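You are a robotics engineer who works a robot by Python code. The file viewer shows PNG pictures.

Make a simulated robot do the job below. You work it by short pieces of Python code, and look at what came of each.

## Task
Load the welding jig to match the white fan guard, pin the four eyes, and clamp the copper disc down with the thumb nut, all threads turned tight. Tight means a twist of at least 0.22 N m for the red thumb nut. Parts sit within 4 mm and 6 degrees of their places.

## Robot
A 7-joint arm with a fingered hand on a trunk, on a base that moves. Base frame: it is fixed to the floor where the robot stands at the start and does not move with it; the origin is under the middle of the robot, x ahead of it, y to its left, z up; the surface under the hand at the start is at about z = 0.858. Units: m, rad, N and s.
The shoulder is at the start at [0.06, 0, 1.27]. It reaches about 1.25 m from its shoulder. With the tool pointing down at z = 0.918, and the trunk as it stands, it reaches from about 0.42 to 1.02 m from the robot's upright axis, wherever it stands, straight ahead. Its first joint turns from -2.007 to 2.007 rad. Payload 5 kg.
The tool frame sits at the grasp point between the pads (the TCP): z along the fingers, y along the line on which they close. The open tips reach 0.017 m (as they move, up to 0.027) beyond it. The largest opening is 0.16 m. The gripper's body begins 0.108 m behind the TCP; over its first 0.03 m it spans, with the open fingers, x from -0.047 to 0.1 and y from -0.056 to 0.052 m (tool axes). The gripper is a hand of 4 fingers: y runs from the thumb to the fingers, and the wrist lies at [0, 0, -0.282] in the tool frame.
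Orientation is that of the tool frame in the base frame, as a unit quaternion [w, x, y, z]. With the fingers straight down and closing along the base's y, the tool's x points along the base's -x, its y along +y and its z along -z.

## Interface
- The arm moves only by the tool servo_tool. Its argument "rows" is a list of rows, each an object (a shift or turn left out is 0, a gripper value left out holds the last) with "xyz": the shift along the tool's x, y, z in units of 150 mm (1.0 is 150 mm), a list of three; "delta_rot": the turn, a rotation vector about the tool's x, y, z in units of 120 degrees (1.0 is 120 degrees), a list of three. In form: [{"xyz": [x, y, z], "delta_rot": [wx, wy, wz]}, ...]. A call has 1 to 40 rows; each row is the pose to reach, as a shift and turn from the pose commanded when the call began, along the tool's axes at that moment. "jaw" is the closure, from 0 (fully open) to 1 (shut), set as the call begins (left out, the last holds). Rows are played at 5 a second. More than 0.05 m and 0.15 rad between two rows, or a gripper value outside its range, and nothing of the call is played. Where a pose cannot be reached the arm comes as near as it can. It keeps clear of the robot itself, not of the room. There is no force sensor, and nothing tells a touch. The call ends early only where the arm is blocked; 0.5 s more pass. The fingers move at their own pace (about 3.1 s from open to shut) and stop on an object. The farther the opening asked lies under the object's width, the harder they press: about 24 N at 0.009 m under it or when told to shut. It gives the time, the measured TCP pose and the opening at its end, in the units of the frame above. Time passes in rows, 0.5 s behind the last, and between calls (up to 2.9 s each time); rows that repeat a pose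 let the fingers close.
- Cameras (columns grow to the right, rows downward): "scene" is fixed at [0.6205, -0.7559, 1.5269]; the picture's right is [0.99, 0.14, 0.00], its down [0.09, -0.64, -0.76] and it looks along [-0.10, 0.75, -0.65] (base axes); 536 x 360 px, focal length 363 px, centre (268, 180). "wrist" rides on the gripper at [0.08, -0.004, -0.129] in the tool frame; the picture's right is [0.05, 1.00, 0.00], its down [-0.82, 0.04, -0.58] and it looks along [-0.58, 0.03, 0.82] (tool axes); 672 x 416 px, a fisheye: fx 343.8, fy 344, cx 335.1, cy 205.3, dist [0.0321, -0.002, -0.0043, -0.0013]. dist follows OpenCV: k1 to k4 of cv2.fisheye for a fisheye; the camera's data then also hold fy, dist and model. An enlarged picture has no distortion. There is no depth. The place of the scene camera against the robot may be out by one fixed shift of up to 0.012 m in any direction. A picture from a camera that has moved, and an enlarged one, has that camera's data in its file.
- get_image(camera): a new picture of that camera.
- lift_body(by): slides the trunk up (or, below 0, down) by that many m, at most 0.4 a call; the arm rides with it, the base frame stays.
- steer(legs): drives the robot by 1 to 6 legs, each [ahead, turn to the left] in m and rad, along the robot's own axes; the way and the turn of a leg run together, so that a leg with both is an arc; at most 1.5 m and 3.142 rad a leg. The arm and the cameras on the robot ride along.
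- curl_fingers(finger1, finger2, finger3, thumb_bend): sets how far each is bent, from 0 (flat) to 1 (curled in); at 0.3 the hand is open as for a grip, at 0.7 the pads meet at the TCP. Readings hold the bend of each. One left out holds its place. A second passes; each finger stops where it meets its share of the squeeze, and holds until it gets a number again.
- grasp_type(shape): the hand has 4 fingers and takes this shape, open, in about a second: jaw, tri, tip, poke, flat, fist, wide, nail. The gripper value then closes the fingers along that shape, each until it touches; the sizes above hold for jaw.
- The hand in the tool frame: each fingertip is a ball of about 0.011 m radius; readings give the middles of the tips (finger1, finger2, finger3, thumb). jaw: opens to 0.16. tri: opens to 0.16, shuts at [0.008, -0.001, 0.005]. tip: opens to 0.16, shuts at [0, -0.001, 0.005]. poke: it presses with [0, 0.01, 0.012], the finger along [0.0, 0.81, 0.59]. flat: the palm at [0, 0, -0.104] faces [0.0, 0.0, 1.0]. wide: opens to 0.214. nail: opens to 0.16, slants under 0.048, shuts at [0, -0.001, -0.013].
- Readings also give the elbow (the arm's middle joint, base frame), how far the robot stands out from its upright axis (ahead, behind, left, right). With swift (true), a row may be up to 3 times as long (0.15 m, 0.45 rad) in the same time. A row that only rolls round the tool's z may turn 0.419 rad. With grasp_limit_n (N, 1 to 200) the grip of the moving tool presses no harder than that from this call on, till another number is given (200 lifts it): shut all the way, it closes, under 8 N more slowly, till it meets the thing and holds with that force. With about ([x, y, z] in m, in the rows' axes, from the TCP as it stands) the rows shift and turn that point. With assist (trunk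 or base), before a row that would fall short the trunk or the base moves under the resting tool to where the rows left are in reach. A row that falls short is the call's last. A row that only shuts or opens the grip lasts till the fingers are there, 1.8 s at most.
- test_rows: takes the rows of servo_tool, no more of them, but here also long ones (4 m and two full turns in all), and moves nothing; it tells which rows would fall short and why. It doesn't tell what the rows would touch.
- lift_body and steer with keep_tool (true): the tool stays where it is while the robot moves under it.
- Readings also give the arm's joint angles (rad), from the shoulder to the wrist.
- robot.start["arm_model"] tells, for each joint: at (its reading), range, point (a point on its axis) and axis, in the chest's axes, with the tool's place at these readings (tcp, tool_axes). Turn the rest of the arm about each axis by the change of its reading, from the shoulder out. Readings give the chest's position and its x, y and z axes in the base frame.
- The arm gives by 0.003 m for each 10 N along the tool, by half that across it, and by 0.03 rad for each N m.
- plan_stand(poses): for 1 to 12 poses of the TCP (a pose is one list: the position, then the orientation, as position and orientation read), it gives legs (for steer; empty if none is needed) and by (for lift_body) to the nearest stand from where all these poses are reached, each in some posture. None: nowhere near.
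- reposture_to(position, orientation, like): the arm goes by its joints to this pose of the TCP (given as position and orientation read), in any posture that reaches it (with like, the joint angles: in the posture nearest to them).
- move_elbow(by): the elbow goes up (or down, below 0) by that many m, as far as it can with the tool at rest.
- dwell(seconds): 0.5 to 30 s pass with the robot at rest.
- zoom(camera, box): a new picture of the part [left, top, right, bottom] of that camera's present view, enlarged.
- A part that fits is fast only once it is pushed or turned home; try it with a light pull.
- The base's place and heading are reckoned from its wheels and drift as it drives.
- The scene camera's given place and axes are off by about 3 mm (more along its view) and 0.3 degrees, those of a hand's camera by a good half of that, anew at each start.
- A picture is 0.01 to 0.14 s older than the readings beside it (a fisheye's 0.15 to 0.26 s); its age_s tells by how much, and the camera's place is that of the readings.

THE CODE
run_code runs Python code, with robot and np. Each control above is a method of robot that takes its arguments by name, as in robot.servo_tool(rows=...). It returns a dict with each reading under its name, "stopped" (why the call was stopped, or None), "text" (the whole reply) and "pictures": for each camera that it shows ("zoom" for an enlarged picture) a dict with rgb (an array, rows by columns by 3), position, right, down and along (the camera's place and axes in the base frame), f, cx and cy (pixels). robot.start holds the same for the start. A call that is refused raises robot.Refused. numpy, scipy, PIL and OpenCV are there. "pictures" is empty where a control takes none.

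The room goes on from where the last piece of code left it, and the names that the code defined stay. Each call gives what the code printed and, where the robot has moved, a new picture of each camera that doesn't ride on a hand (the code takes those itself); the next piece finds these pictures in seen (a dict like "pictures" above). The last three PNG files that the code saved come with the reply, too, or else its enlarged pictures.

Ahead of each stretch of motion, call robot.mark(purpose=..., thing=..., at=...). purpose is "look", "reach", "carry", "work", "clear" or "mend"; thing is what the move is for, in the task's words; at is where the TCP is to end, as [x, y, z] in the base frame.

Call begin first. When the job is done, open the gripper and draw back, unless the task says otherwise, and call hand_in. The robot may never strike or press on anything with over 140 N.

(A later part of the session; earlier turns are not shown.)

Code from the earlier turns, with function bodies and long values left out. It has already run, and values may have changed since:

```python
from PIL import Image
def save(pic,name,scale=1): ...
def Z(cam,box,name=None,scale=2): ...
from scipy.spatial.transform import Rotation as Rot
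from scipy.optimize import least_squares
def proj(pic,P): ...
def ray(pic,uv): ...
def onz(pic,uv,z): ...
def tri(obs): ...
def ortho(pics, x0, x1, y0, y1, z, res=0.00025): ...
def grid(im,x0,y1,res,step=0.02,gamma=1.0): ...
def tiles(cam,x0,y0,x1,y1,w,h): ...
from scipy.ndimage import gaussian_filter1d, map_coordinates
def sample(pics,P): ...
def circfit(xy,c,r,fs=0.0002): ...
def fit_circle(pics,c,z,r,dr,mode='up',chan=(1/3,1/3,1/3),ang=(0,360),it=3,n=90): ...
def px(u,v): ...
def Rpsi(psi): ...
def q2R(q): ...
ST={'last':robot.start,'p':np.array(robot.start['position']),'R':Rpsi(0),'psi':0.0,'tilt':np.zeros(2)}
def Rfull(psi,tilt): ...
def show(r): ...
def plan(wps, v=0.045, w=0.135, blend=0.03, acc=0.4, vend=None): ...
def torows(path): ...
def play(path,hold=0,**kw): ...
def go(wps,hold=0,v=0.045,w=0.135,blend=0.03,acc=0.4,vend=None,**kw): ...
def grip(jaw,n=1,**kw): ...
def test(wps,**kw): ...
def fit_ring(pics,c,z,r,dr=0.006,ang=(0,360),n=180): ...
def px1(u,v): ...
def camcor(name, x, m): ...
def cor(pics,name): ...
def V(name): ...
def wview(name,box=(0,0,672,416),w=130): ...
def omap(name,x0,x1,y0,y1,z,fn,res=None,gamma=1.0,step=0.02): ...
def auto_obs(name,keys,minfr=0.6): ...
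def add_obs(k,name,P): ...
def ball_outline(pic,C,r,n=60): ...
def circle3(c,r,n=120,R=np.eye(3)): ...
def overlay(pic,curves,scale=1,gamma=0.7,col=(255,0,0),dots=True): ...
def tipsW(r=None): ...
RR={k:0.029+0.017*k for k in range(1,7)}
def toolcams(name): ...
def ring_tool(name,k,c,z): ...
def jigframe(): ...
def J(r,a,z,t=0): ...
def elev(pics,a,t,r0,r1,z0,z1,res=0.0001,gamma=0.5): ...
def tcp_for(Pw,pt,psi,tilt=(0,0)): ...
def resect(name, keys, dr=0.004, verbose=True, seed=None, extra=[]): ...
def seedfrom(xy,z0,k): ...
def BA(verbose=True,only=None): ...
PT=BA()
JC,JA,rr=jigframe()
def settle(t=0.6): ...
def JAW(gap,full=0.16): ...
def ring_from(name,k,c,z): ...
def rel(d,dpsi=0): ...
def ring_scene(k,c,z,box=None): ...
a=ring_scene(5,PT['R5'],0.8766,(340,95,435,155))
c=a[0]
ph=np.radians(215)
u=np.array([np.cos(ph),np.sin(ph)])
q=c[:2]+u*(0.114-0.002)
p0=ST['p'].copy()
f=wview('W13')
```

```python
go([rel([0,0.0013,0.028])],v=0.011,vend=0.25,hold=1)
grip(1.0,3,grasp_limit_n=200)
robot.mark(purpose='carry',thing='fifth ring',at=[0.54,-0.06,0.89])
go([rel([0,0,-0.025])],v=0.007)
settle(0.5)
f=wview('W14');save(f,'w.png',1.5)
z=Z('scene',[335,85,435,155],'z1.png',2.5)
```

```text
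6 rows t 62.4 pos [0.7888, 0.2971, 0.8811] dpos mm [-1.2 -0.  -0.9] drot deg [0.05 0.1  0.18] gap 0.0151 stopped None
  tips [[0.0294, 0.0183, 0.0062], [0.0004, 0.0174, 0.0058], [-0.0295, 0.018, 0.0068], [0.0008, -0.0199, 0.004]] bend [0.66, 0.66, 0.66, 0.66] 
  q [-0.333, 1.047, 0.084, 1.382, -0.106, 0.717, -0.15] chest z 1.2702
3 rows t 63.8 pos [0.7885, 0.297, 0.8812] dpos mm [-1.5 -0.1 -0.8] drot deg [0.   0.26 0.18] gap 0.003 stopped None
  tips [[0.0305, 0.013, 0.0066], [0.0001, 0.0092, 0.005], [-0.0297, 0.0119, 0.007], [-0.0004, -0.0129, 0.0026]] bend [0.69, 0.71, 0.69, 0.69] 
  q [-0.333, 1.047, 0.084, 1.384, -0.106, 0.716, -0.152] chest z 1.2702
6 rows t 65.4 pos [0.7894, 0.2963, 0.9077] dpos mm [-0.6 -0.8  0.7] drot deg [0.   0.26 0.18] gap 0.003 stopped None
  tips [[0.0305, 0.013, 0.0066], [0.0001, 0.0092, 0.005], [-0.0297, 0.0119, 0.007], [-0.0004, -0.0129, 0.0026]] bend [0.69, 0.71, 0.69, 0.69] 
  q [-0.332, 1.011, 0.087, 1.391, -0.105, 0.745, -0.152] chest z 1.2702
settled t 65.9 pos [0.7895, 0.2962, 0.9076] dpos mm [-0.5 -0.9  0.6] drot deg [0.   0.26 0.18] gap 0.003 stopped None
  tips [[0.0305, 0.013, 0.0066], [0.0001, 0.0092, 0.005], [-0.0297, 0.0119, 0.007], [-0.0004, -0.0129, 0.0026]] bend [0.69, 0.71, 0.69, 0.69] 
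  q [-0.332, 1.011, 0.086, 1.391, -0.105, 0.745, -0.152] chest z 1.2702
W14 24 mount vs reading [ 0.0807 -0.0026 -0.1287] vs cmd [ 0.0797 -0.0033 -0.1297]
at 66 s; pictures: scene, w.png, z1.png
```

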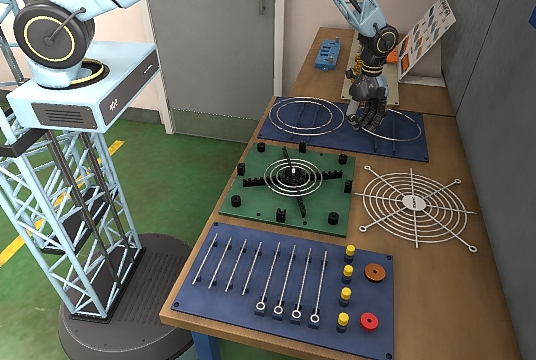

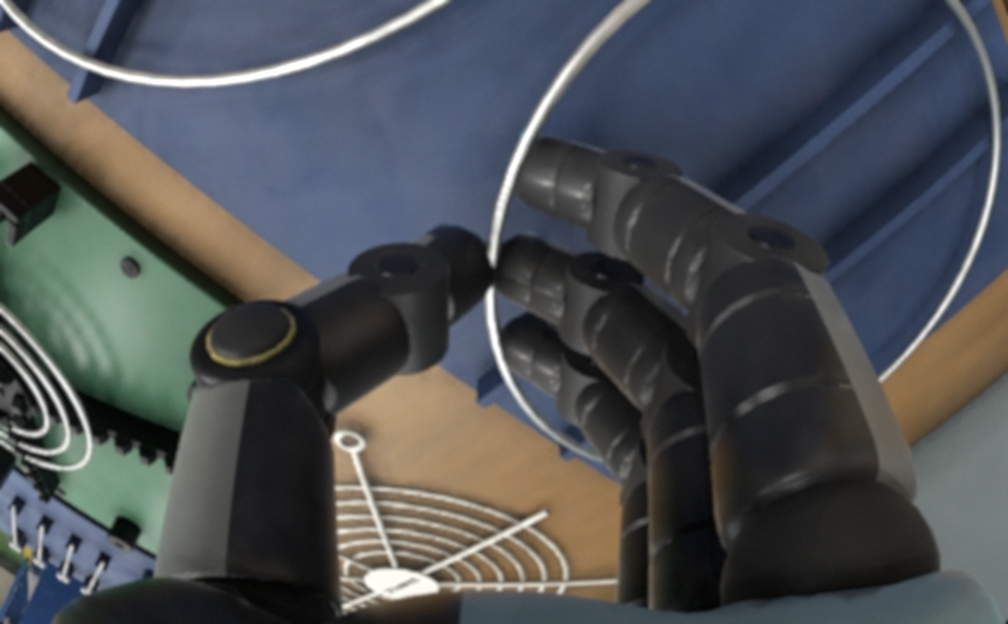

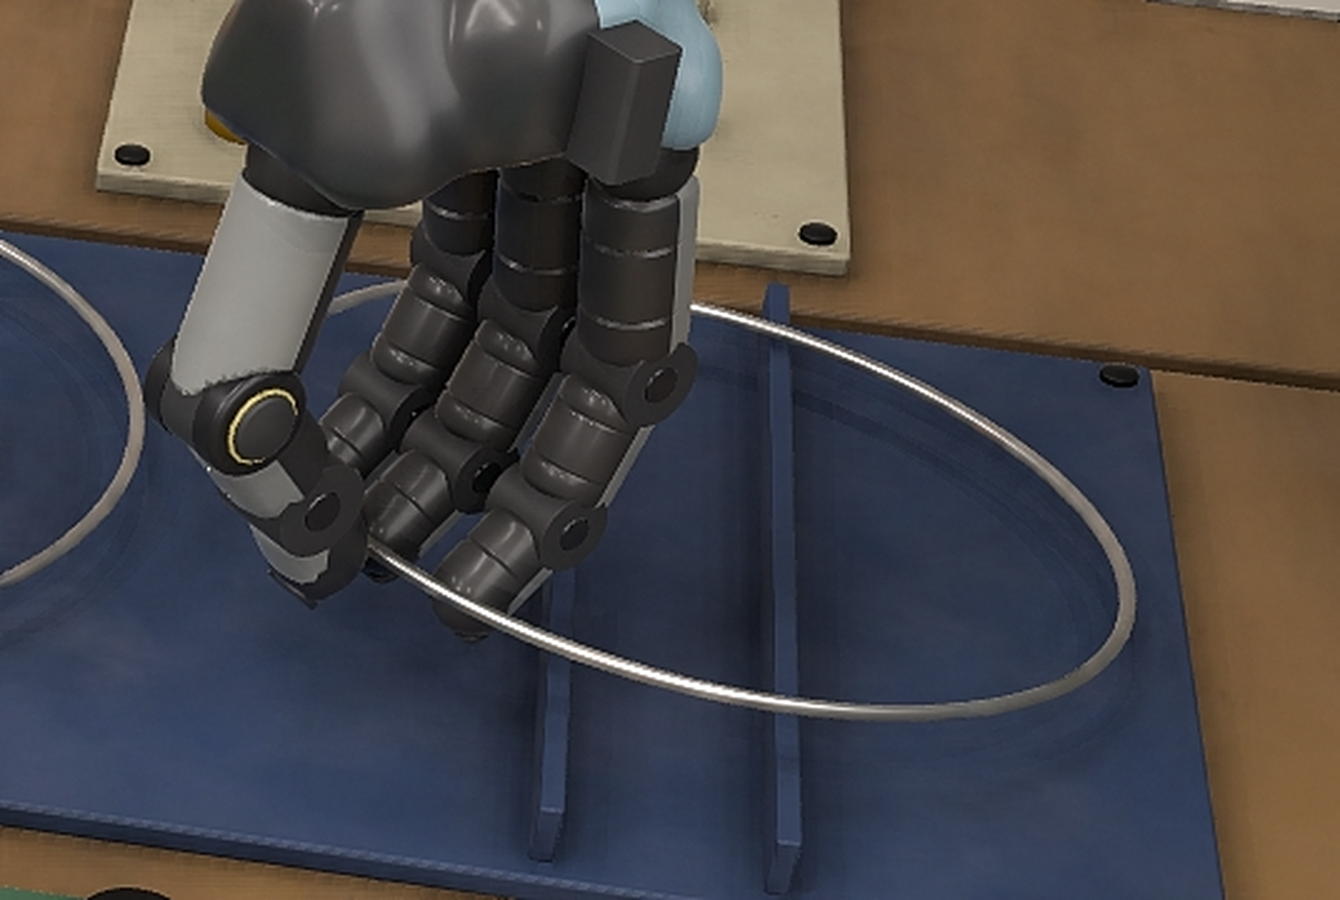

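```python
def ringR(t): return Rot.from_rotvec([t[0],t[1],0]).as_matrix()
def ring_pts(pics,C,R,r,dr,n=180):
    a=np.linspace(0,2*np.pi,n,endpoint=False);E=np.cos(a)[:,None]*R[:,0]+np.sin(a)[:,None]*R[:,1];Tn=-np.sin(a)[:,None]*R[:,0]+np.cos(a)[:,None]*R[:,1]
    P=C+r*E;d=P-pics[0]['position'];N=np.cross(Tn,d);N/=np.linalg.norm(N,axis=1)[:,None]
    s=np.arange(-dr,dr,0.0001);Q=P[:,None]+s[None,:,None]*N[:,None];Cc=sample(pics,Q);out=[]
    for i in range(n):
        c=Cc[i]
        if np.isnan(c).any(): continue
        m=gaussian_filter1d(c[:,0],2);bg=np.percentile(m,25);pk=m.max()
        if pk<bg+35 or pk<85: continue
        b=m>bg+min(0.35*(pk-bg),30);j=m.argmax();l=j;h=j
        while l>0 and b[l-1]: l-=1
        while h<len(s)-1 and b[h+1]: h+=1
        wd=(h-l+1)*0.0001
        if l==0 or h==len(s)-1 or not 0.003<wd<0.0053: continue
        out.append(P[i]+N[i]*(s[l]+s[h])/2)
    return np.array(out).reshape(-1,3)
def ring3d(sets,C,t,r,drs=(0.012,0.007,0.005),verbose=True):
    x=np.r_[C,t]
    for dr in drs:
        R=ringR(x[3:]);ob=[(p[0]['position'],ring_pts(p,x[:3],R,r,dr)) for p in sets]
        O=np.vstack([np.tile(o,(len(q),1)) for o,q in ob]);Q=np.vstack([q for o,q in ob]);D=Q-O;D/=np.linalg.norm(D,axis=1)[:,None]
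        def f(x):
            R=ringR(x[3:]);n=R[:,2];tt=((x[:3]-O)@n)/(D@n);H=O+D*tt[:,None]-x[:3];rho=np.linalg.norm(H,axis=1);E=H/rho[:,None]
            N=np.cross(np.cross(n,E),D);N/=np.linalg.norm(N,axis=1)[:,None]
            return (rho-r)*abs((E*N).sum(1))
        s=least_squares(f,x,loss='cauchy',f_scale=0.0004,x_scale=[0.001]*3+[0.01]*2);x=s.x
    if verbose: print('ring3d C',np.round(x[:3],4),'tilt deg',np.round(np.degrees(x[3:]),2),'n',[len(q) for o,q in ob],'med mm',round(np.median(abs(s.fun))*1e3,2))
    return x
def ring_hand(name,k,droop,roll=0,side=1):
    t=np.radians([droop*side,roll]);C=np.array([0,-0.001,0.005])+ringR(t)@np.array([0,side*RR[k],0])
    return ring3d([toolcams(name)],C,t,RR[k])
x=ring_hand('W14',5,6.5)
go([rel([0,0,-0.035])],v=0.008)
settle(0.5)
f=wview('W15');save(f,'w.png',1.5)
for d in (9,13): x=ring_hand('W15',5,d)
z=Z('scene',[335,75,435,145],'z1.png',2.5)
```

```text
ring3d C [-0.001   0.1111  0.0167] tilt deg [7.85 0.73] n [77] med mm 0.05
6 rows t 67.5 pos [0.7906, 0.2974, 0.9418] dpos mm [ 0.6  0.3 -0.2] drot deg [0.05 0.1  0.18] gap 0.003 stopped None
  tips [[0.0305, 0.013, 0.0066], [0.0001, 0.0092, 0.005], [-0.0297, 0.0119, 0.007], [0.0, -0.012, 0.0029]] bend [0.69, 0.71, 0.69, 0.69] 
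  q [-0.33, 0.963, 0.091, 1.4, -0.101, 0.785, -0.154] chest z 1.2702
settled t 68.0 pos [0.7906, 0.2973, 0.9418] dpos mm [ 0.6  0.2 -0.2] drot deg [0.   0.26 0.18] gap 0.003 stopped None
  tips [[0.0305, 0.013, 0.0066], [0.0001, 0.0092, 0.005], [-0.0297, 0.0119, 0.007], [0.0, -0.012, 0.0029]] bend [0.69, 0.71, 0.69, 0.69] 
  q [-0.328, 0.963, 0.091, 1.4, -0.101, 0.785, -0.154] chest z 1.2702
W15 24 mount vs reading [ 0.0807 -0.005  -0.1292] vs cmd [ 0.0799 -0.0042 -0.1294]
numpy/_core/fromnumeric.py:3860: RuntimeWarning: Mean of empty slice.
  return _methods._mean(a, axis=axis, dtype=dtype,
numpy/_core/_methods.py:144: RuntimeWarning: invalid value encountered in scalar divide
  ret = ret.dtype.type(ret / rcount)
ring3d C [-0.025   0.0232 -0.1669] tilt deg [ 35.92 -25.96] n [0] med mm nan
ring3d C [-0.0018  0.1067  0.0342] tilt deg [17.83  0.61] n [73] med mm 0.04
at 68 s; pictures: scene, w.png, z1.png
```

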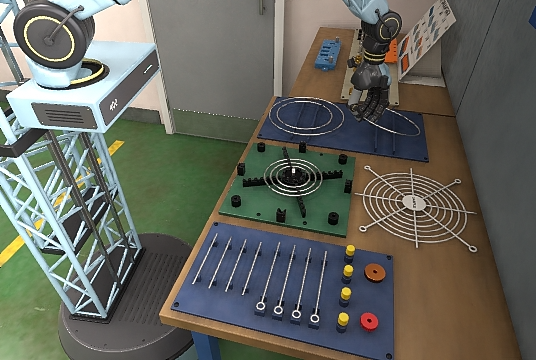

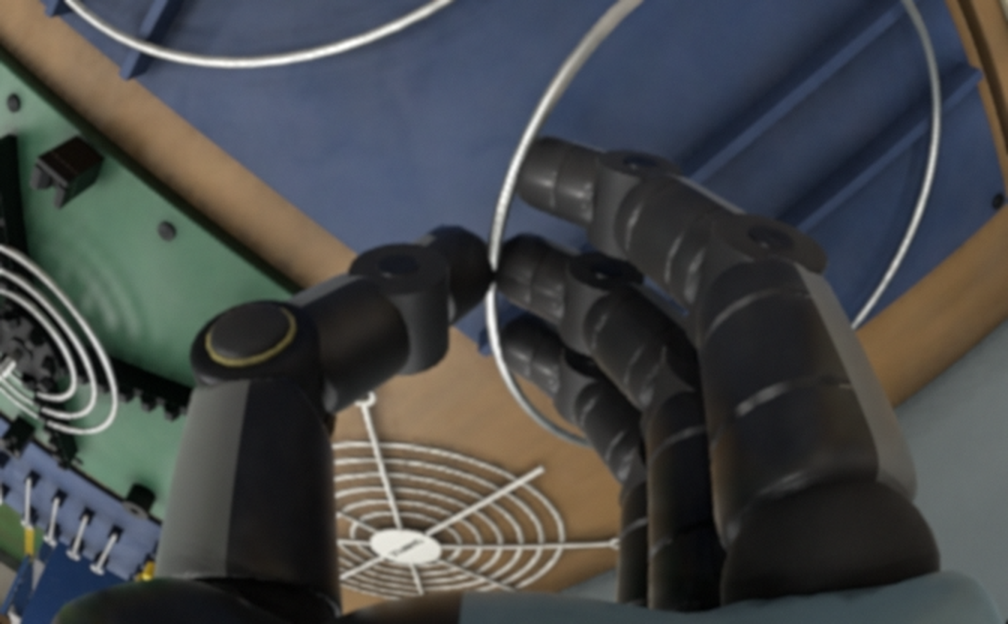

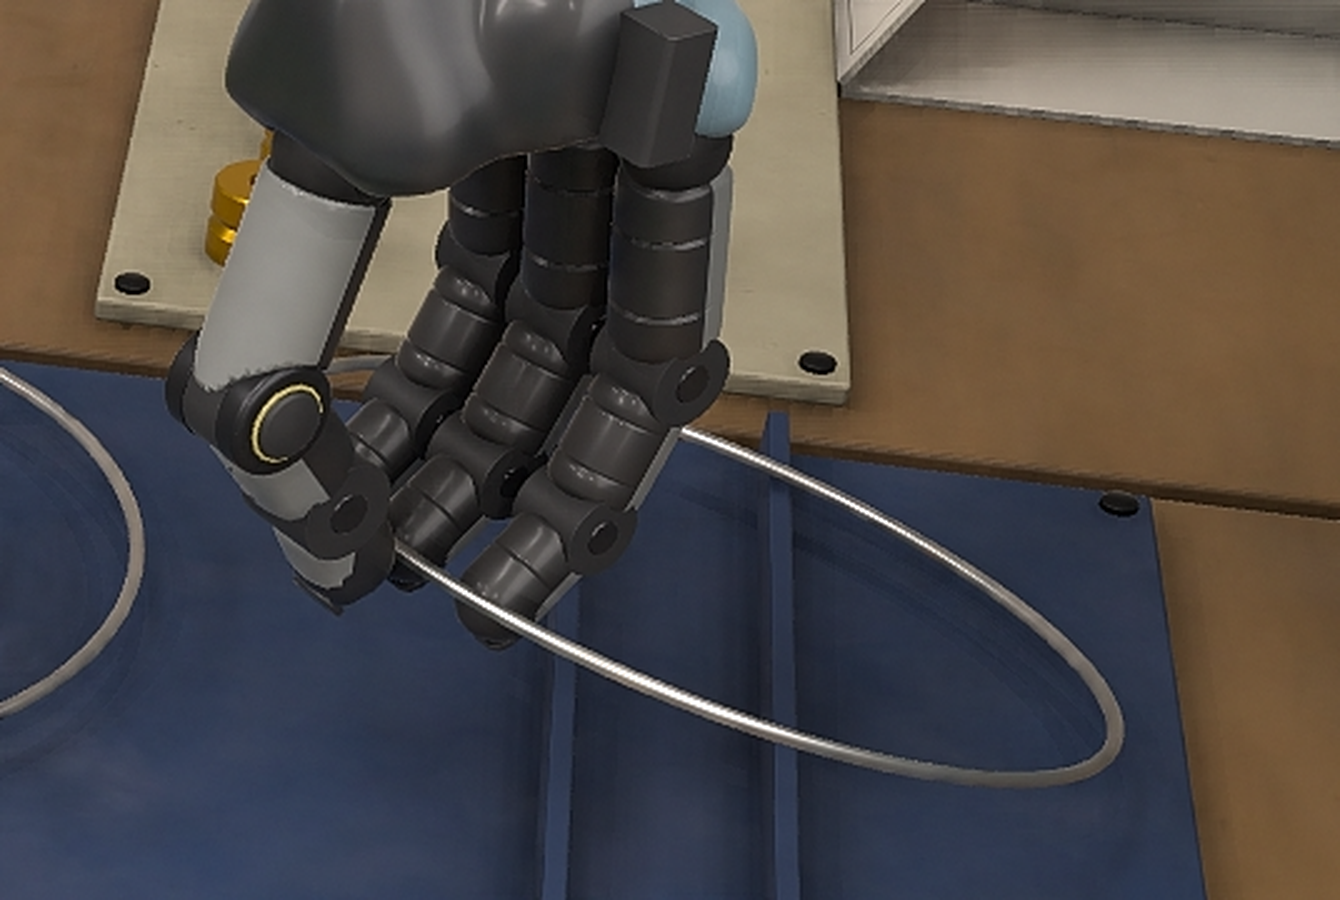

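```python
go([rel([0,0.009,-0.03])],v=0.009)
settle(0.5)
f=wview('W16');save(f,'w.png',1.5)
for d in (22,26): x=ring_hand('W16',5,d)
Cw=ST['p']+ST['R']@x[:3];print('centre',Cw,'lowest',Cw[2]-0.114*np.sin(x[3]))
z=Z('scene',[335,70,435,145],'z1.png',2.5)
```

```text
6 rows t 69.7 pos [0.7983, 0.302, 0.9708] dpos mm [ 0.9 -0.3 -1.2] drot deg [0.05 0.1  0.18] gap 0.0002 stopped None
  tips [[0.0306, 0.0002, 0.0011], [-0.0004, 0.0111, 0.0055], [-0.03, -0.0028, 0.0013], [0.0005, -0.0039, 0.0008]] bend [0.74, 0.7, 0.75, 0.73] 
  q [-0.33, 0.937, 0.094, 1.374, -0.099, 0.836, -0.155] chest z 1.2702
settled t 70.2 pos [0.7983, 0.3019, 0.9708] dpos mm [ 0.9 -0.4 -1.2] drot deg [0.05 0.1  0.18] gap 0.0002 stopped None
  tips [[0.0297, -0.0001, 0.0017], [-0.0004, 0.0111, 0.0055], [-0.03, -0.0028, 0.0013], [0.0005, -0.0039, 0.0008]] bend [0.74, 0.7, 0.75, 0.73] 
  q [-0.33, 0.937, 0.094, 1.374, -0.099, 0.836, -0.154] chest z 1.2702
W16 24 mount vs reading [ 0.0815 -0.0049 -0.1306] vs cmd [ 0.0804 -0.004  -0.1295]
ring3d C [-0.0121  0.0926  0.0284] tilt deg [32.79  4.54] n [34] med mm 0.17
ring3d C [-0.01    0.0918  0.0417] tilt deg [33.98  9.09] n [72] med mm 0.08
centre [0.87831602 0.34678787 0.93032164] lowest 0.8666060540823964
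at 70 s; pictures: scene, w.png, z1.png
```

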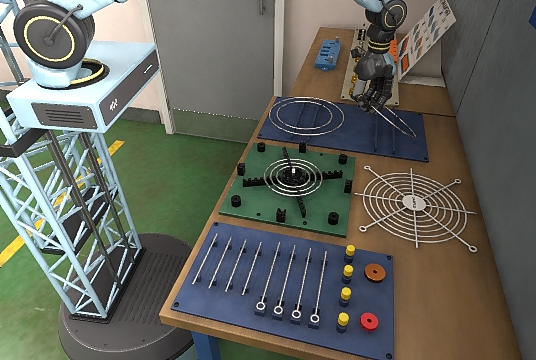

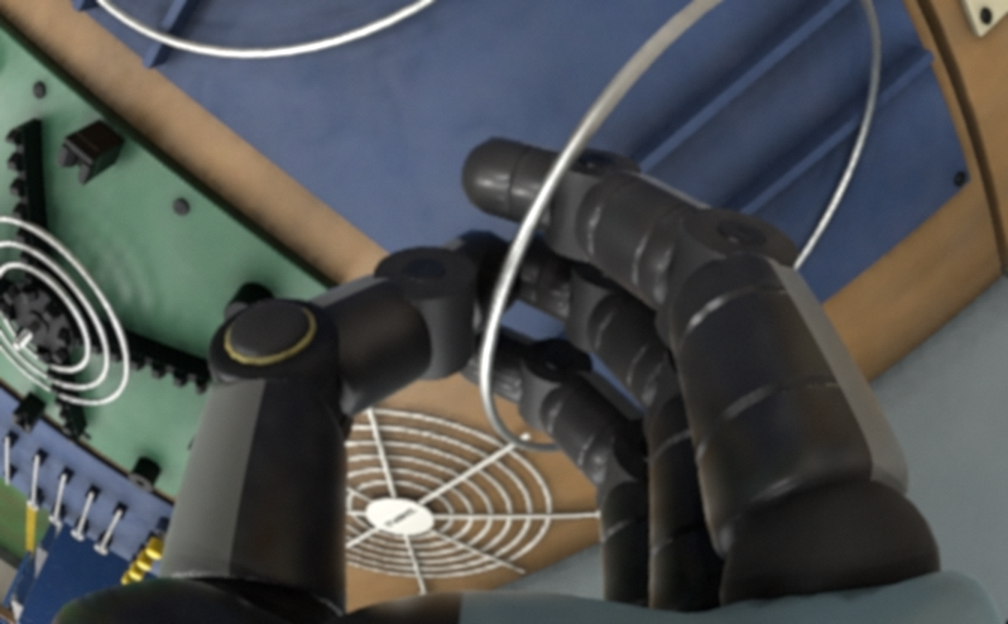

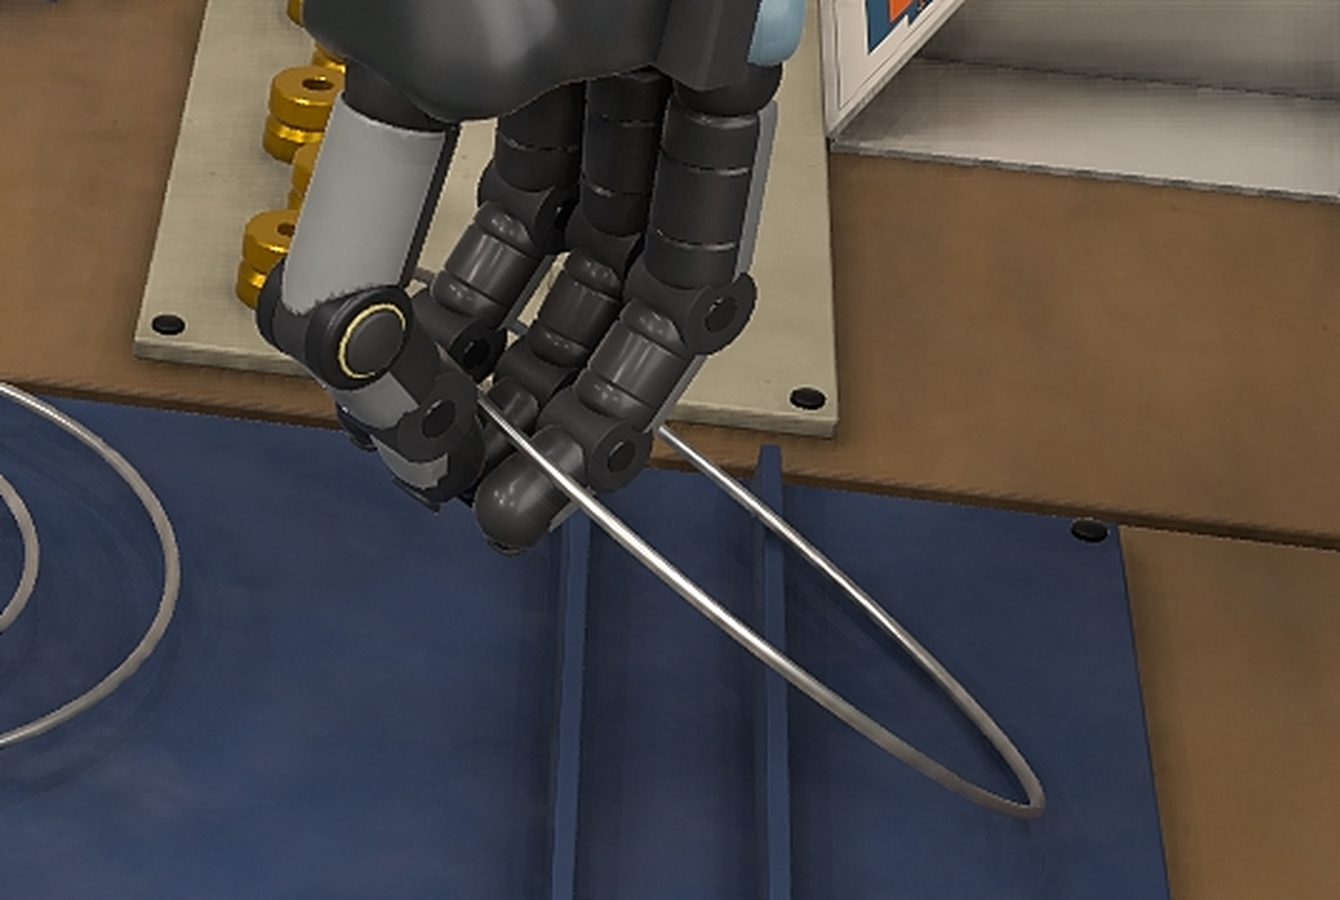

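```python
from scipy.interpolate import CubicSpline
def timed(W,n,ease=True):
    # W: waypoints (k x 6) on a smooth spline, minimum-jerk timing over n rows
    W=np.array([np.r_[a,np.zeros(6-len(a))] for a in W],float);W=np.vstack([np.r_[ST['p'],ST['psi'],ST['tilt']],W])
    s=np.r_[0,np.cumsum(np.linalg.norm(np.diff(W[:,:3],axis=0),axis=1)+0.0005*abs(np.diff(W[:,3])))];s/=s[-1]
    from scipy.interpolate import PchipInterpolator
    t=np.arange(1,n+1)/n;tt=(10*t**3-15*t**4+6*t**5) if ease is True else (1-np.cos(np.pi*t))/2
    return PchipInterpolator(s,W)(tt)
p0=ST['p'].copy();u=ST['R'][:2,1];W=[]
for th in np.linspace(34,90,9)[1:]:
    k=(th-34)/56;tL=0.186+(0.142-0.186)*k;zL=0.8666+(0.8766-0.8666)*k**2
    t=tL-0.228*np.cos(np.radians(th))+0.003-0.008*k;z=zL+0.228*np.sin(np.radians(th))-0.023+0.004*k
    W.append((*(p0[:2]+u*t),z,-55))
W.append((*(p0[:2]+u*(t+0.003)),z+0.018,-55));W.append((*(p0[:2]+u*(t+0.003)),z+0.04,-55))
print(np.round(W,4));path=timed(W,24,ease='cos')
tr=robot.test_rows(rows=torows(path))['text'];print(tr)
if 'every row' in tr:
    play(path);settle(0.6)
    f=wview('W17');save(f,'w.png',1.5)
    z=Z('scene',[330,20,470,150],'z1.png',2)
```

```text
[[  0.806    0.3083   0.9938 -55.    ]
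 [  0.8166   0.3158   1.0147 -55.    ]
 [  0.8291   0.3245   1.0333 -55.    ]
 [  0.8433   0.3344   1.0494 -55.    ]
 [  0.8587   0.3452   1.0629 -55.    ]
 [  0.8751   0.3567   1.0735 -55.    ]
 [  0.8922   0.3687   1.0811 -55.    ]
 [  0.9096   0.3809   1.0856 -55.    ]
 [  0.9121   0.3826   1.1036 -55.    ]
 [  0.9121   0.3826   1.1256 -55.    ]]
every row is in reach
fingertips at the last pose, as now bent (base frame): [[0.895, 0.407, 1.124], [0.921, 0.388, 1.12], [0.927, 0.356, 1.124], [0.909, 0.38, 1.125]]
24 rows t 75.5 pos [0.9138, 0.3819, 1.1257] dpos mm [ 1.7 -0.7  0.1] drot deg [0.05 0.1  0.18] gap 0.0002 stopped None
  tips [[0.0296, -0.0024, 0.0019], [-0.0002, 0.0114, 0.0084], [-0.0306, -0.0046, 0.001], [-0.0007, -0.0026, 0.001]] bend [0.75, 0.69, 0.76, 0.71] 
  q [-0.393, 1.147, 0.101, 0.583, -0.091, 1.417, -0.159] chest z 1.2702
settled t 76.1 pos [0.9137, 0.3818, 1.1259] dpos mm [ 1.6 -0.8  0.3] drot deg [0.05 0.1  0.18] gap 0.0002 stopped None
  tips [[0.0296, -0.0024, 0.0019], [-0.0002, 0.0114, 0.0084], [-0.0306, -0.0046, 0.001], [-0.0007, -0.0026, 0.001]] bend [0.75, 0.69, 0.76, 0.71] 
  q [-0.393, 1.147, 0.101, 0.583, -0.091, 1.417, -0.159] chest z 1.2702
W17 24 mount vs reading [ 0.0816 -0.0061 -0.128 ] vs cmd [ 0.0798 -0.0049 -0.1285]
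at 76 s; pictures: scene, w.png, z1.png
```

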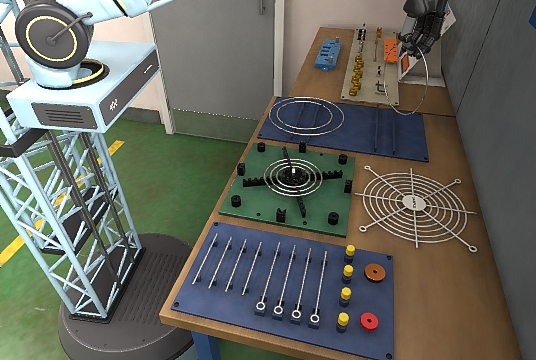

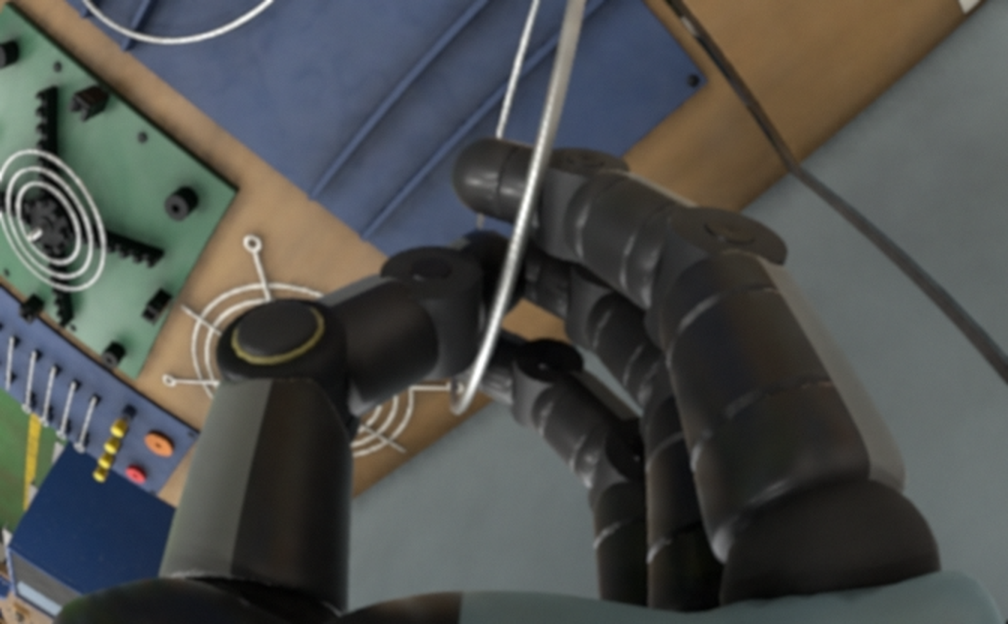

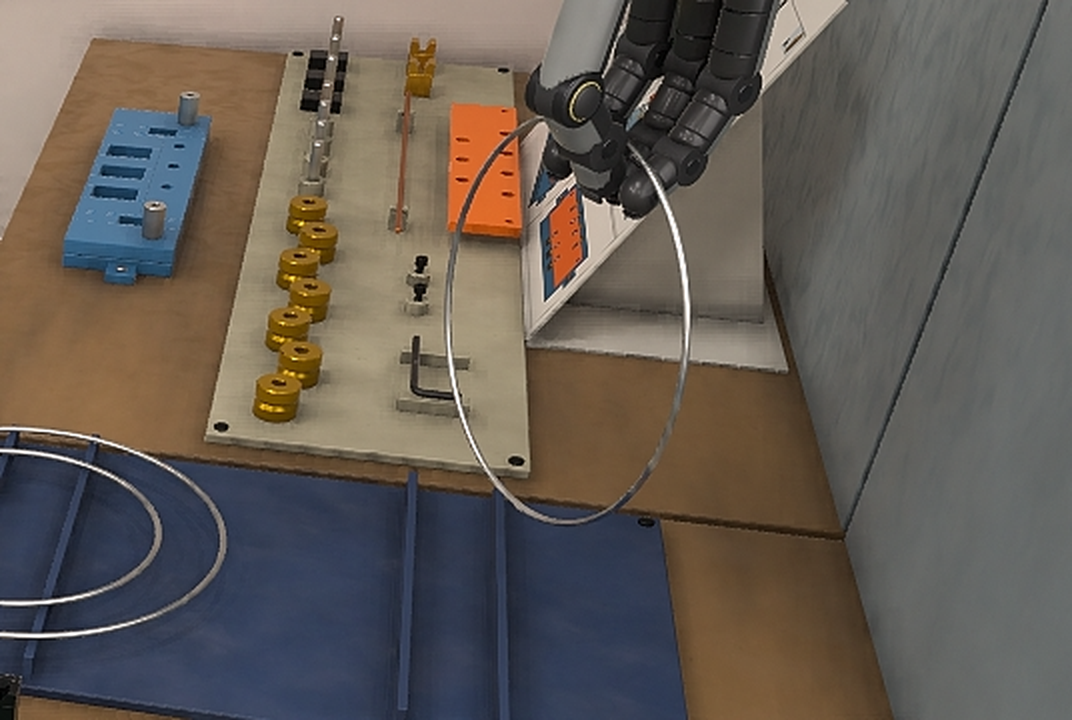

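```python
def t_from_n(n):
    n=np.asarray(n,float)/np.linalg.norm(n);ax=np.cross([0,0,1.],n);s=np.linalg.norm(ax)
    return (ax/s*np.arctan2(s,n[2]))[:2] if s>1e-9 else np.zeros(2)
def ring_rays(ob,x,r,fs=0.0004,prior=None):
    O=np.vstack([np.tile(o,(len(q),1)) for o,q in ob]);Q=np.vstack([q for o,q in ob]);D=Q-O;D/=np.linalg.norm(D,axis=1)[:,None]
    a=np.linspace(0,2*np.pi,720,endpoint=False)
    def f(x):
        R=ringR(x[3:]);P=x[:3]+r*(np.cos(a)[:,None]*R[:,0]+np.sin(a)[:,None]*R[:,1]);Tn=-np.sin(a)[:,None]*R[:,0]+np.cos(a)[:,None]*R[:,1]
        d=np.linalg.norm(np.cross(P[None]-O[:,None],D[:,None]),axis=2);j=d.argmin(1)
        N=np.cross(Tn[j],D);N/=np.linalg.norm(N,axis=1)[:,None];return ((P[j]-O)*N).sum(1)
    s=least_squares(f,x,loss='cauchy',f_scale=fs,x_scale=[0.001]*3+[0.01]*2,diff_step=None);return s.x,np.median(abs(s.fun))
def ring_fit(sets,x,r,drs=(0.008,0.006,0.005)):
    for dr in drs:
        ob=[(p[0]['position'],ring_pts(p,x[:3],ringR(x[3:]),r,dr)) for p in sets];x,e=ring_rays(ob,x,r)
    print('  n',[len(q) for o,q in ob],'med mm',round(e*1e3,2),end=' ');return x
def ring_desc(x,r):
    n=ringR(x[3:])[:,2];n=n if n[2]>=0 or abs(n[2])<0.3 else -n
    d=np.array([0,0,-1.])+n*n[2];d/=np.linalg.norm(d)
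    print('centre',np.round(x[:3],4),'normal az',round(np.degrees(np.arctan2(n[1],n[0])),1),'tilt',round(np.degrees(np.arccos(n[2])),1),'low',np.round(x[:3]+r*d,4),'top',np.round(x[:3]-r*d,4),'top in tool',np.round(ST['R'].T@(x[:3]-r*d-ST['p']),4))
    return x[:3]+r*d,x[:3]-r*d,n
def picks(pic,uv,scale): return (pic['position'],pic['position']+ray(pic,(np.array(uv,float)+0.5)/scale-0.5))
zs=cor([z],'S')[0];fw=cor([f],'W17')[0]
ob=[picks(zs,[(500,146),(462,215),(449,310),(460,410),(500,490),(570,522),(630,493),(672,420),(687,330),(680,240),(655,175)],2),picks(fw,[(574,10),(553,120),(520,240),(490,340),(466,395),(532,10),(503,120)],1.5)]
n0=ST['R']@np.array([-0.15,1,0]);x,e=ring_rays(ob,np.r_[ST['p']+ST['R']@np.array([0,0.005,0.093]),t_from_n(n0)],0.114,0.003);print(e);ring_desc(x,0.114)
Sx=cor(tiles('scene',370,35,440,125,60,40),'S')
x=ring_fit([V('W17'),Sx],x,0.114,(0.005,0.005));L,H,n=ring_desc(x,0.114)
print(ST['R'].T@(L-ST['p']))
Image.fromarray(overlay(zs,[circle3(x[:3],0.114,R=ringR(x[3:]))],2)).save('z1.png')
Image.fromarray(overlay(fw,[circle3(x[:3],0.114,R=ringR(x[3:]))],1.5)).save('w.png')
```

```text
0.0003540758260447939
centre [0.9083 0.393  1.0329] normal az 24.1 tilt 89.3 low [0.9095 0.3936 0.9189] top [0.9071 0.3925 1.1469] top in tool [ 0.011   0.0016 -0.0213]
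  n [57, 30] med mm 0.13 centre [0.9084 0.3944 1.0314] normal az 24.0 tilt 89.0 low [0.9103 0.3952 0.9175] top [0.9066 0.3936 1.1454] top in tool [ 0.0122  0.0018 -0.0198]
[0.01139135 0.00573127 0.20813399]
at 76 s; pictures: z1.png, w.png
```

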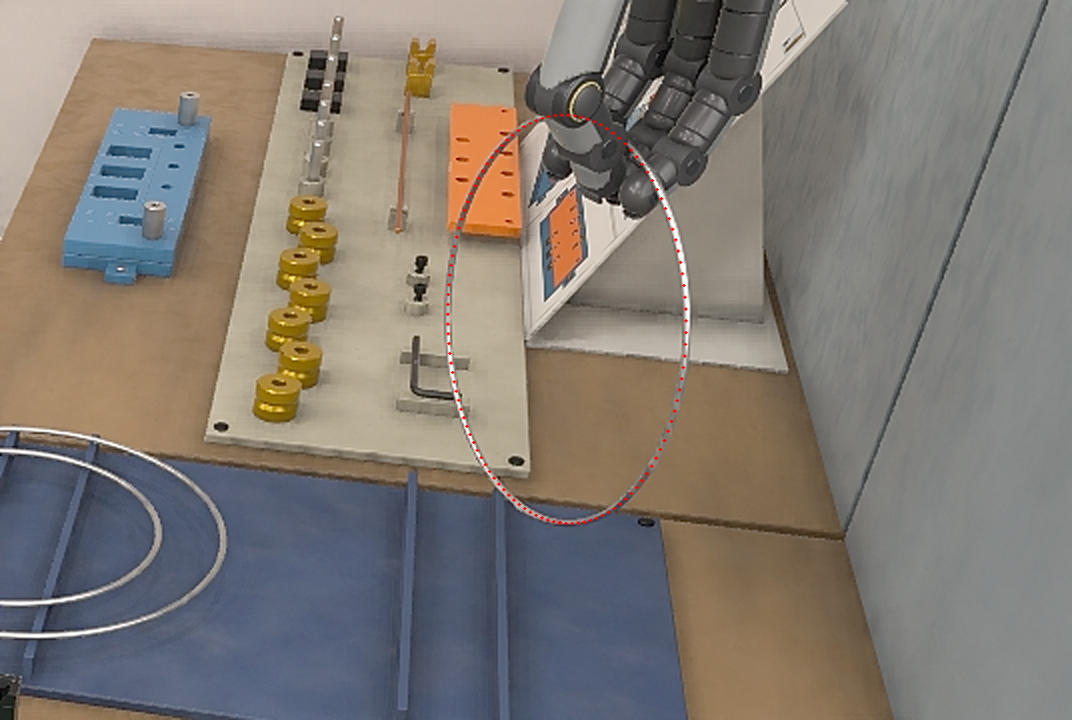

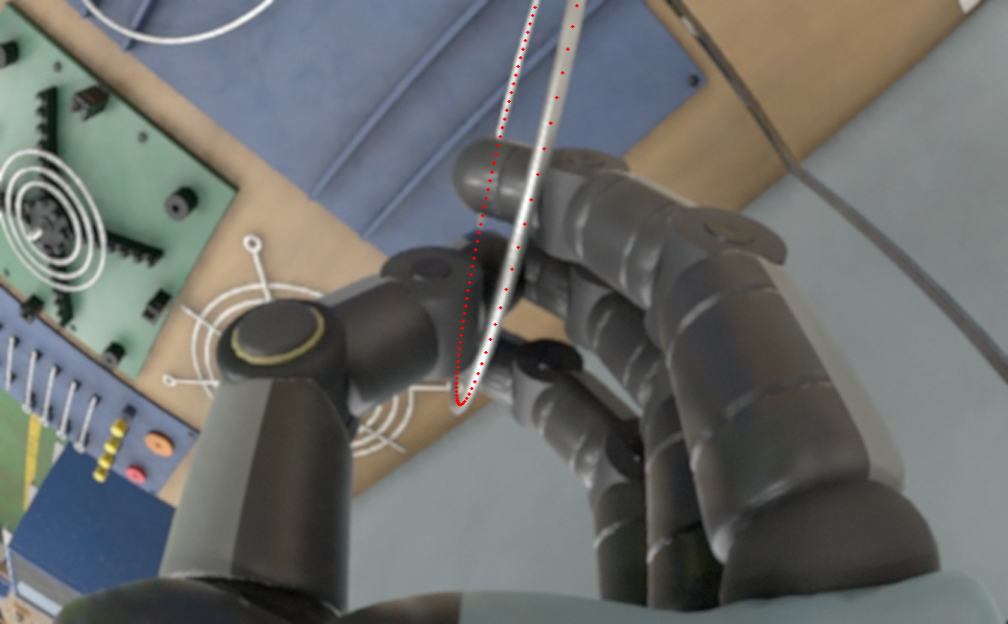

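```python
UA=JA+67.5;U=np.array([np.cos(np.radians(UA)),np.sin(np.radians(UA)),0]);Vv=np.array([-U[1],U[0],0])
psi=UA-90+11;Lw=JC+0.105*U;Lw[2]=0.8655
tg=tcp_for(Lw,[0.0117,0.003,0.208],psi);print(tg,psi)
robot.mark(purpose='carry',thing='fifth ring',at=list(tg))
p0=ST['p'].copy()
a=np.r_[p0,-55];b=np.r_[tg[:2],p0[2],psi]
path=timed([a+(b-a)*0.5,a+(b-a)*0.9,b+np.array([0,0,-0.016,0])+(a-b)*0.01,(tg[0],tg[1],tg[2]+0.008,psi)],19)
play(path);settle(0.8)
f=wview('W18');save(f,'w.png',1.5)
z=Z('scene',[235,50,385,200],'z1.png',2)
def scn(x,r,m=6):
    uv=proj(V('S')[0],circle3(x[:3],r,R=ringR(x[3:])));s0=V('S')[0]
    full=dict(s0,f=363.3,cx=268.,cy=180.);uv=proj(full,circle3(x[:3],r,R=ringR(x[3:])))
    lo=np.maximum(uv.min(0)-m,0);hi=np.minimum(uv.max(0)+m,[535,359]);hi=np.maximum(hi,lo+[61,41])
    return cor(tiles('scene',lo[0],lo[1],hi[0],hi[1],60,40),'S')
x=np.r_[ST['p']+ST['R']@np.array([0.0117,0.003,0.094]),t_from_n(U)]
Sx=scn(x,0.114);x=ring_fit([V('W18'),Sx],x,0.114);L,H,n=ring_desc(x,0.114)
print('L in jig u,v',(L-JC)@U,(L-JC)@Vv,'UA',UA)
```

```text
[0.65261168 0.12210992 1.0735    ] -18.05655686764257
19 rows t 80.2 pos [0.6517, 0.1211, 1.0809] dpos mm [-0.9 -1.  -0.6] drot deg [0.24 0.08 0.13] gap 0.0002 stopped None
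  tips [[0.0301, -0.0042, 0.0027], [0.0002, 0.0117, 0.0084], [-0.0298, -0.0068, 0.0009], [0.0005, -0.0009, 0.0008]] bend [0.75, 0.68, 0.76, 0.7] 
  q [-0.009, 0.508, 0.241, 1.946, -0.183, 0.712, -0.895] chest z 1.2702
settled t 81.0 pos [0.6519, 0.1213, 1.0807] dpos mm [-0.7 -0.8 -0.8] drot deg [0.24 0.08 0.13] gap 0.0002 stopped None
  tips [[0.0301, -0.0042, 0.0027], [0.0002, 0.0131, 0.0082], [-0.0298, -0.0068, 0.0009], [0.0005, -0.0009, 0.0008]] bend [0.75, 0.68, 0.76, 0.7] 
  q [-0.009, 0.508, 0.241, 1.946, -0.183, 0.71, -0.895] chest z 1.2702
W18 24 mount vs reading [ 0.081  -0.0038 -0.1286] vs cmd [ 0.0812 -0.0041 -0.1279]
  n [21, 84] med mm 0.1 centre [0.65   0.1191 0.9876] normal az 69.9 tilt 91.8 low [0.6488 0.1157 0.8736] top [0.6513 0.1226 1.1015] top in tool [ 0.0014  0.0001 -0.02  ]
L in jig u,v 0.09682478109813818 -0.011821290762442087 UA 60.94344313235743
at 81 s; pictures: scene, w.png, z1.png
```

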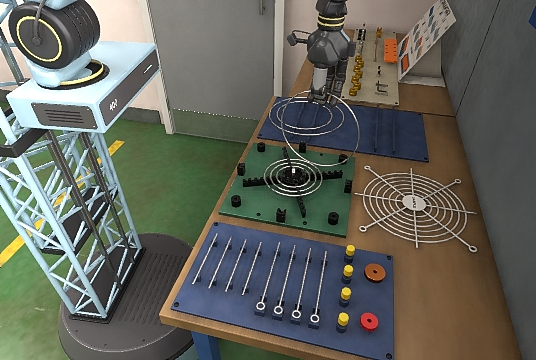

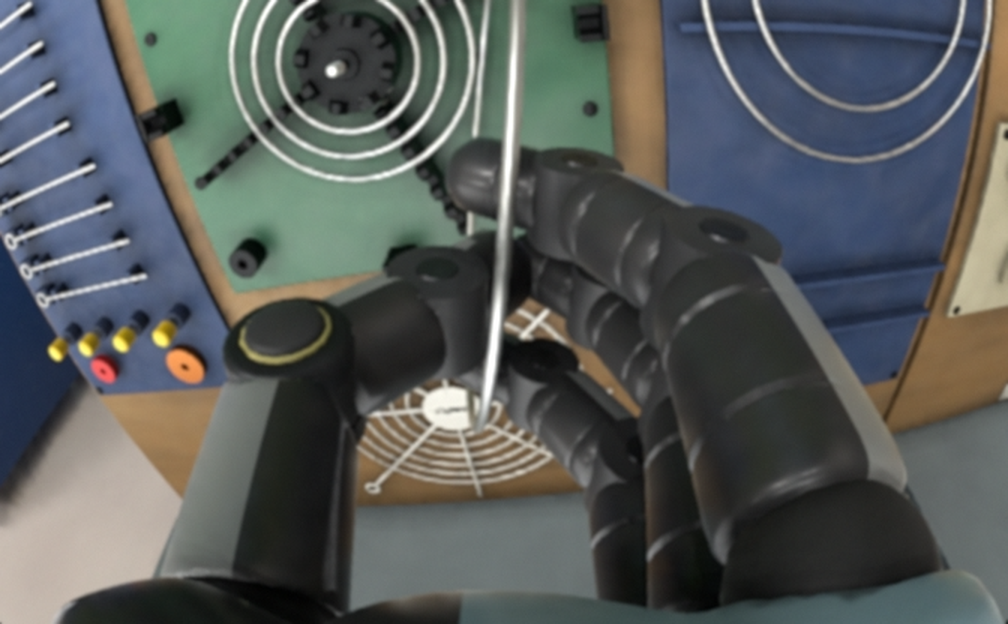

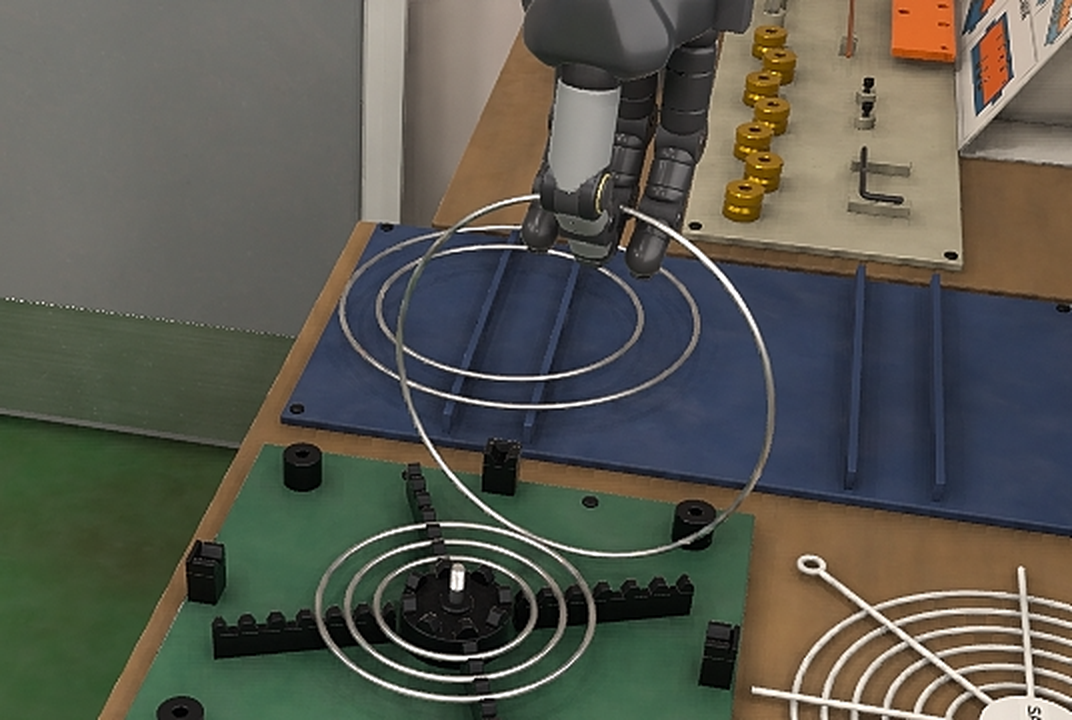

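```python
f=wview('W19',box=(200,0,460,300))
Sx=scn(x,0.114);x=ring_fit([V('W19'),Sx],x,0.114,(0.008,0.005));L,H,n=ring_desc(x,0.114)
print('L in jig u,v',(L-JC)@U,(L-JC)@Vv,'H',(H-JC)@U,(H-JC)@Vv)
save(f,'w.png',1)
```

```text
W19 9 mount vs reading [ 0.081  -0.0038 -0.1286] vs cmd [ 0.0812 -0.0041 -0.1279]
  n [17, 83] med mm 0.1 centre [0.65   0.1191 0.9877] normal az 69.8 tilt 91.9 low [0.6487 0.1156 0.8737] top [0.6513 0.1225 1.1016] top in tool [ 0.0014 -0.     -0.0201]
L in jig u,v 0.09672318016674418 -0.011832457420759796 H 0.10400056335934708 -0.010693219815929942
at 81 s; pictures: w.png
```

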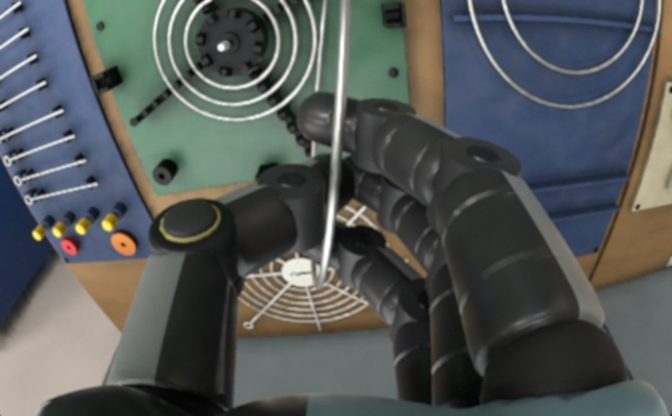

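```python
def track(name,x,r,box=(150,0,520,330),drs=(0.01,0.006,0.005)):
    f=wview(name,box=box);Sx=scn(x,r,8);x=ring_fit([V(name),Sx],x,r,drs);L,H,n=ring_desc(x,r)
    print('   L u,v mm',np.round(np.array([(L-JC)@U,(L-JC)@Vv])*1e3,1),'H',np.round(np.array([(H-JC)@U,(H-JC)@Vv])*1e3,1),'C',np.round(np.array([(x[:3]-JC)@U,(x[:3]-JC)@Vv])*1e3,1));return x,f
tg=ST['p']+0.011*Vv+0.003*U+np.array([0,0,-0.003])
play(timed([(*tg,UA-90+2)],6));settle(0.5)
x=np.r_[ST['p']+ST['R']@np.array([0.0014,0,0.094]),t_from_n(U)]
x,f=track('W20',x,0.114)
settle(0.5);x,f=track('W20',x,0.114)
save(f,'w.png',1.5)
```

```text
6 rows t 82.4 pos [0.6447, 0.1289, 1.0774] dpos mm [ 0.2 -1.2 -1.1] drot deg [ 0.25  0.06 -0.12] gap 0.0002 stopped None
  tips [[0.0305, -0.005, 0.0008], [0.0002, 0.0131, 0.0082], [-0.0298, -0.0068, 0.0009], [0.0005, -0.0009, 0.0008]] bend [0.76, 0.68, 0.76, 0.7] 
  q [-0.052, 0.501, 0.204, 1.962, -0.155, 0.696, -0.75] chest z 1.2702
settled t 82.9 pos [0.6447, 0.1291, 1.0774] dpos mm [ 0.2 -1.  -1.1] drot deg [ 0.25  0.06 -0.23] gap 0.0002 stopped None
  tips [[0.0305, -0.005, 0.0008], [0.0002, 0.0131, 0.0082], [-0.0298, -0.0068, 0.0009], [0.0005, -0.0009, 0.0008]] bend [0.76, 0.68, 0.76, 0.7] 
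  q [-0.051, 0.501, 0.206, 1.962, -0.155, 0.698, -0.75] chest z 1.2702
W20 12 mount vs reading [ 0.0818 -0.0037 -0.1307] vs cmd [ 0.081  -0.0042 -0.1297]
  n [27, 95] med mm 0.13 centre [0.6398 0.1244 0.9849] normal az 61.7 tilt 93.9 low [0.6362 0.1176 0.8712] top [0.6435 0.1312 1.0986] top in tool [ 0.0013  0.0005 -0.0201]
   L u,v mm [92.3  0.1] H [107.8   0.3] C [100.1   0.2]
settled t 83.4 pos [0.6447, 0.1291, 1.0774] dpos mm [ 0.2 -1.  -1.1] drot deg [ 0.25  0.06 -0.23] gap 0.0002 stopped None
  tips [[0.0305, -0.005, 0.0008], [0.0002, 0.0131, 0.0082], [-0.0298, -0.0068, 0.0009], [0.0005, -0.0009, 0.0008]] bend [0.76, 0.68, 0.76, 0.7] 
  q [-0.051, 0.501, 0.206, 1.962, -0.155, 0.698, -0.75] chest z 1.2702
W20 12 mount vs reading [ 0.0818 -0.0037 -0.1307] vs cmd [ 0.081  -0.0042 -0.1297]
  n [27, 87] med mm 0.14 centre [0.6395 0.1237 0.985 ] normal az 61.7 tilt 94.2 low [0.6355 0.1164 0.8713] top [0.6435 0.1311 1.0987] top in tool [ 0.0014  0.0005 -0.0202]
   L u,v mm [91.   0.1] H [107.7   0.3] C [99.4  0.2]
at 83 s; pictures: scene, w.png
```

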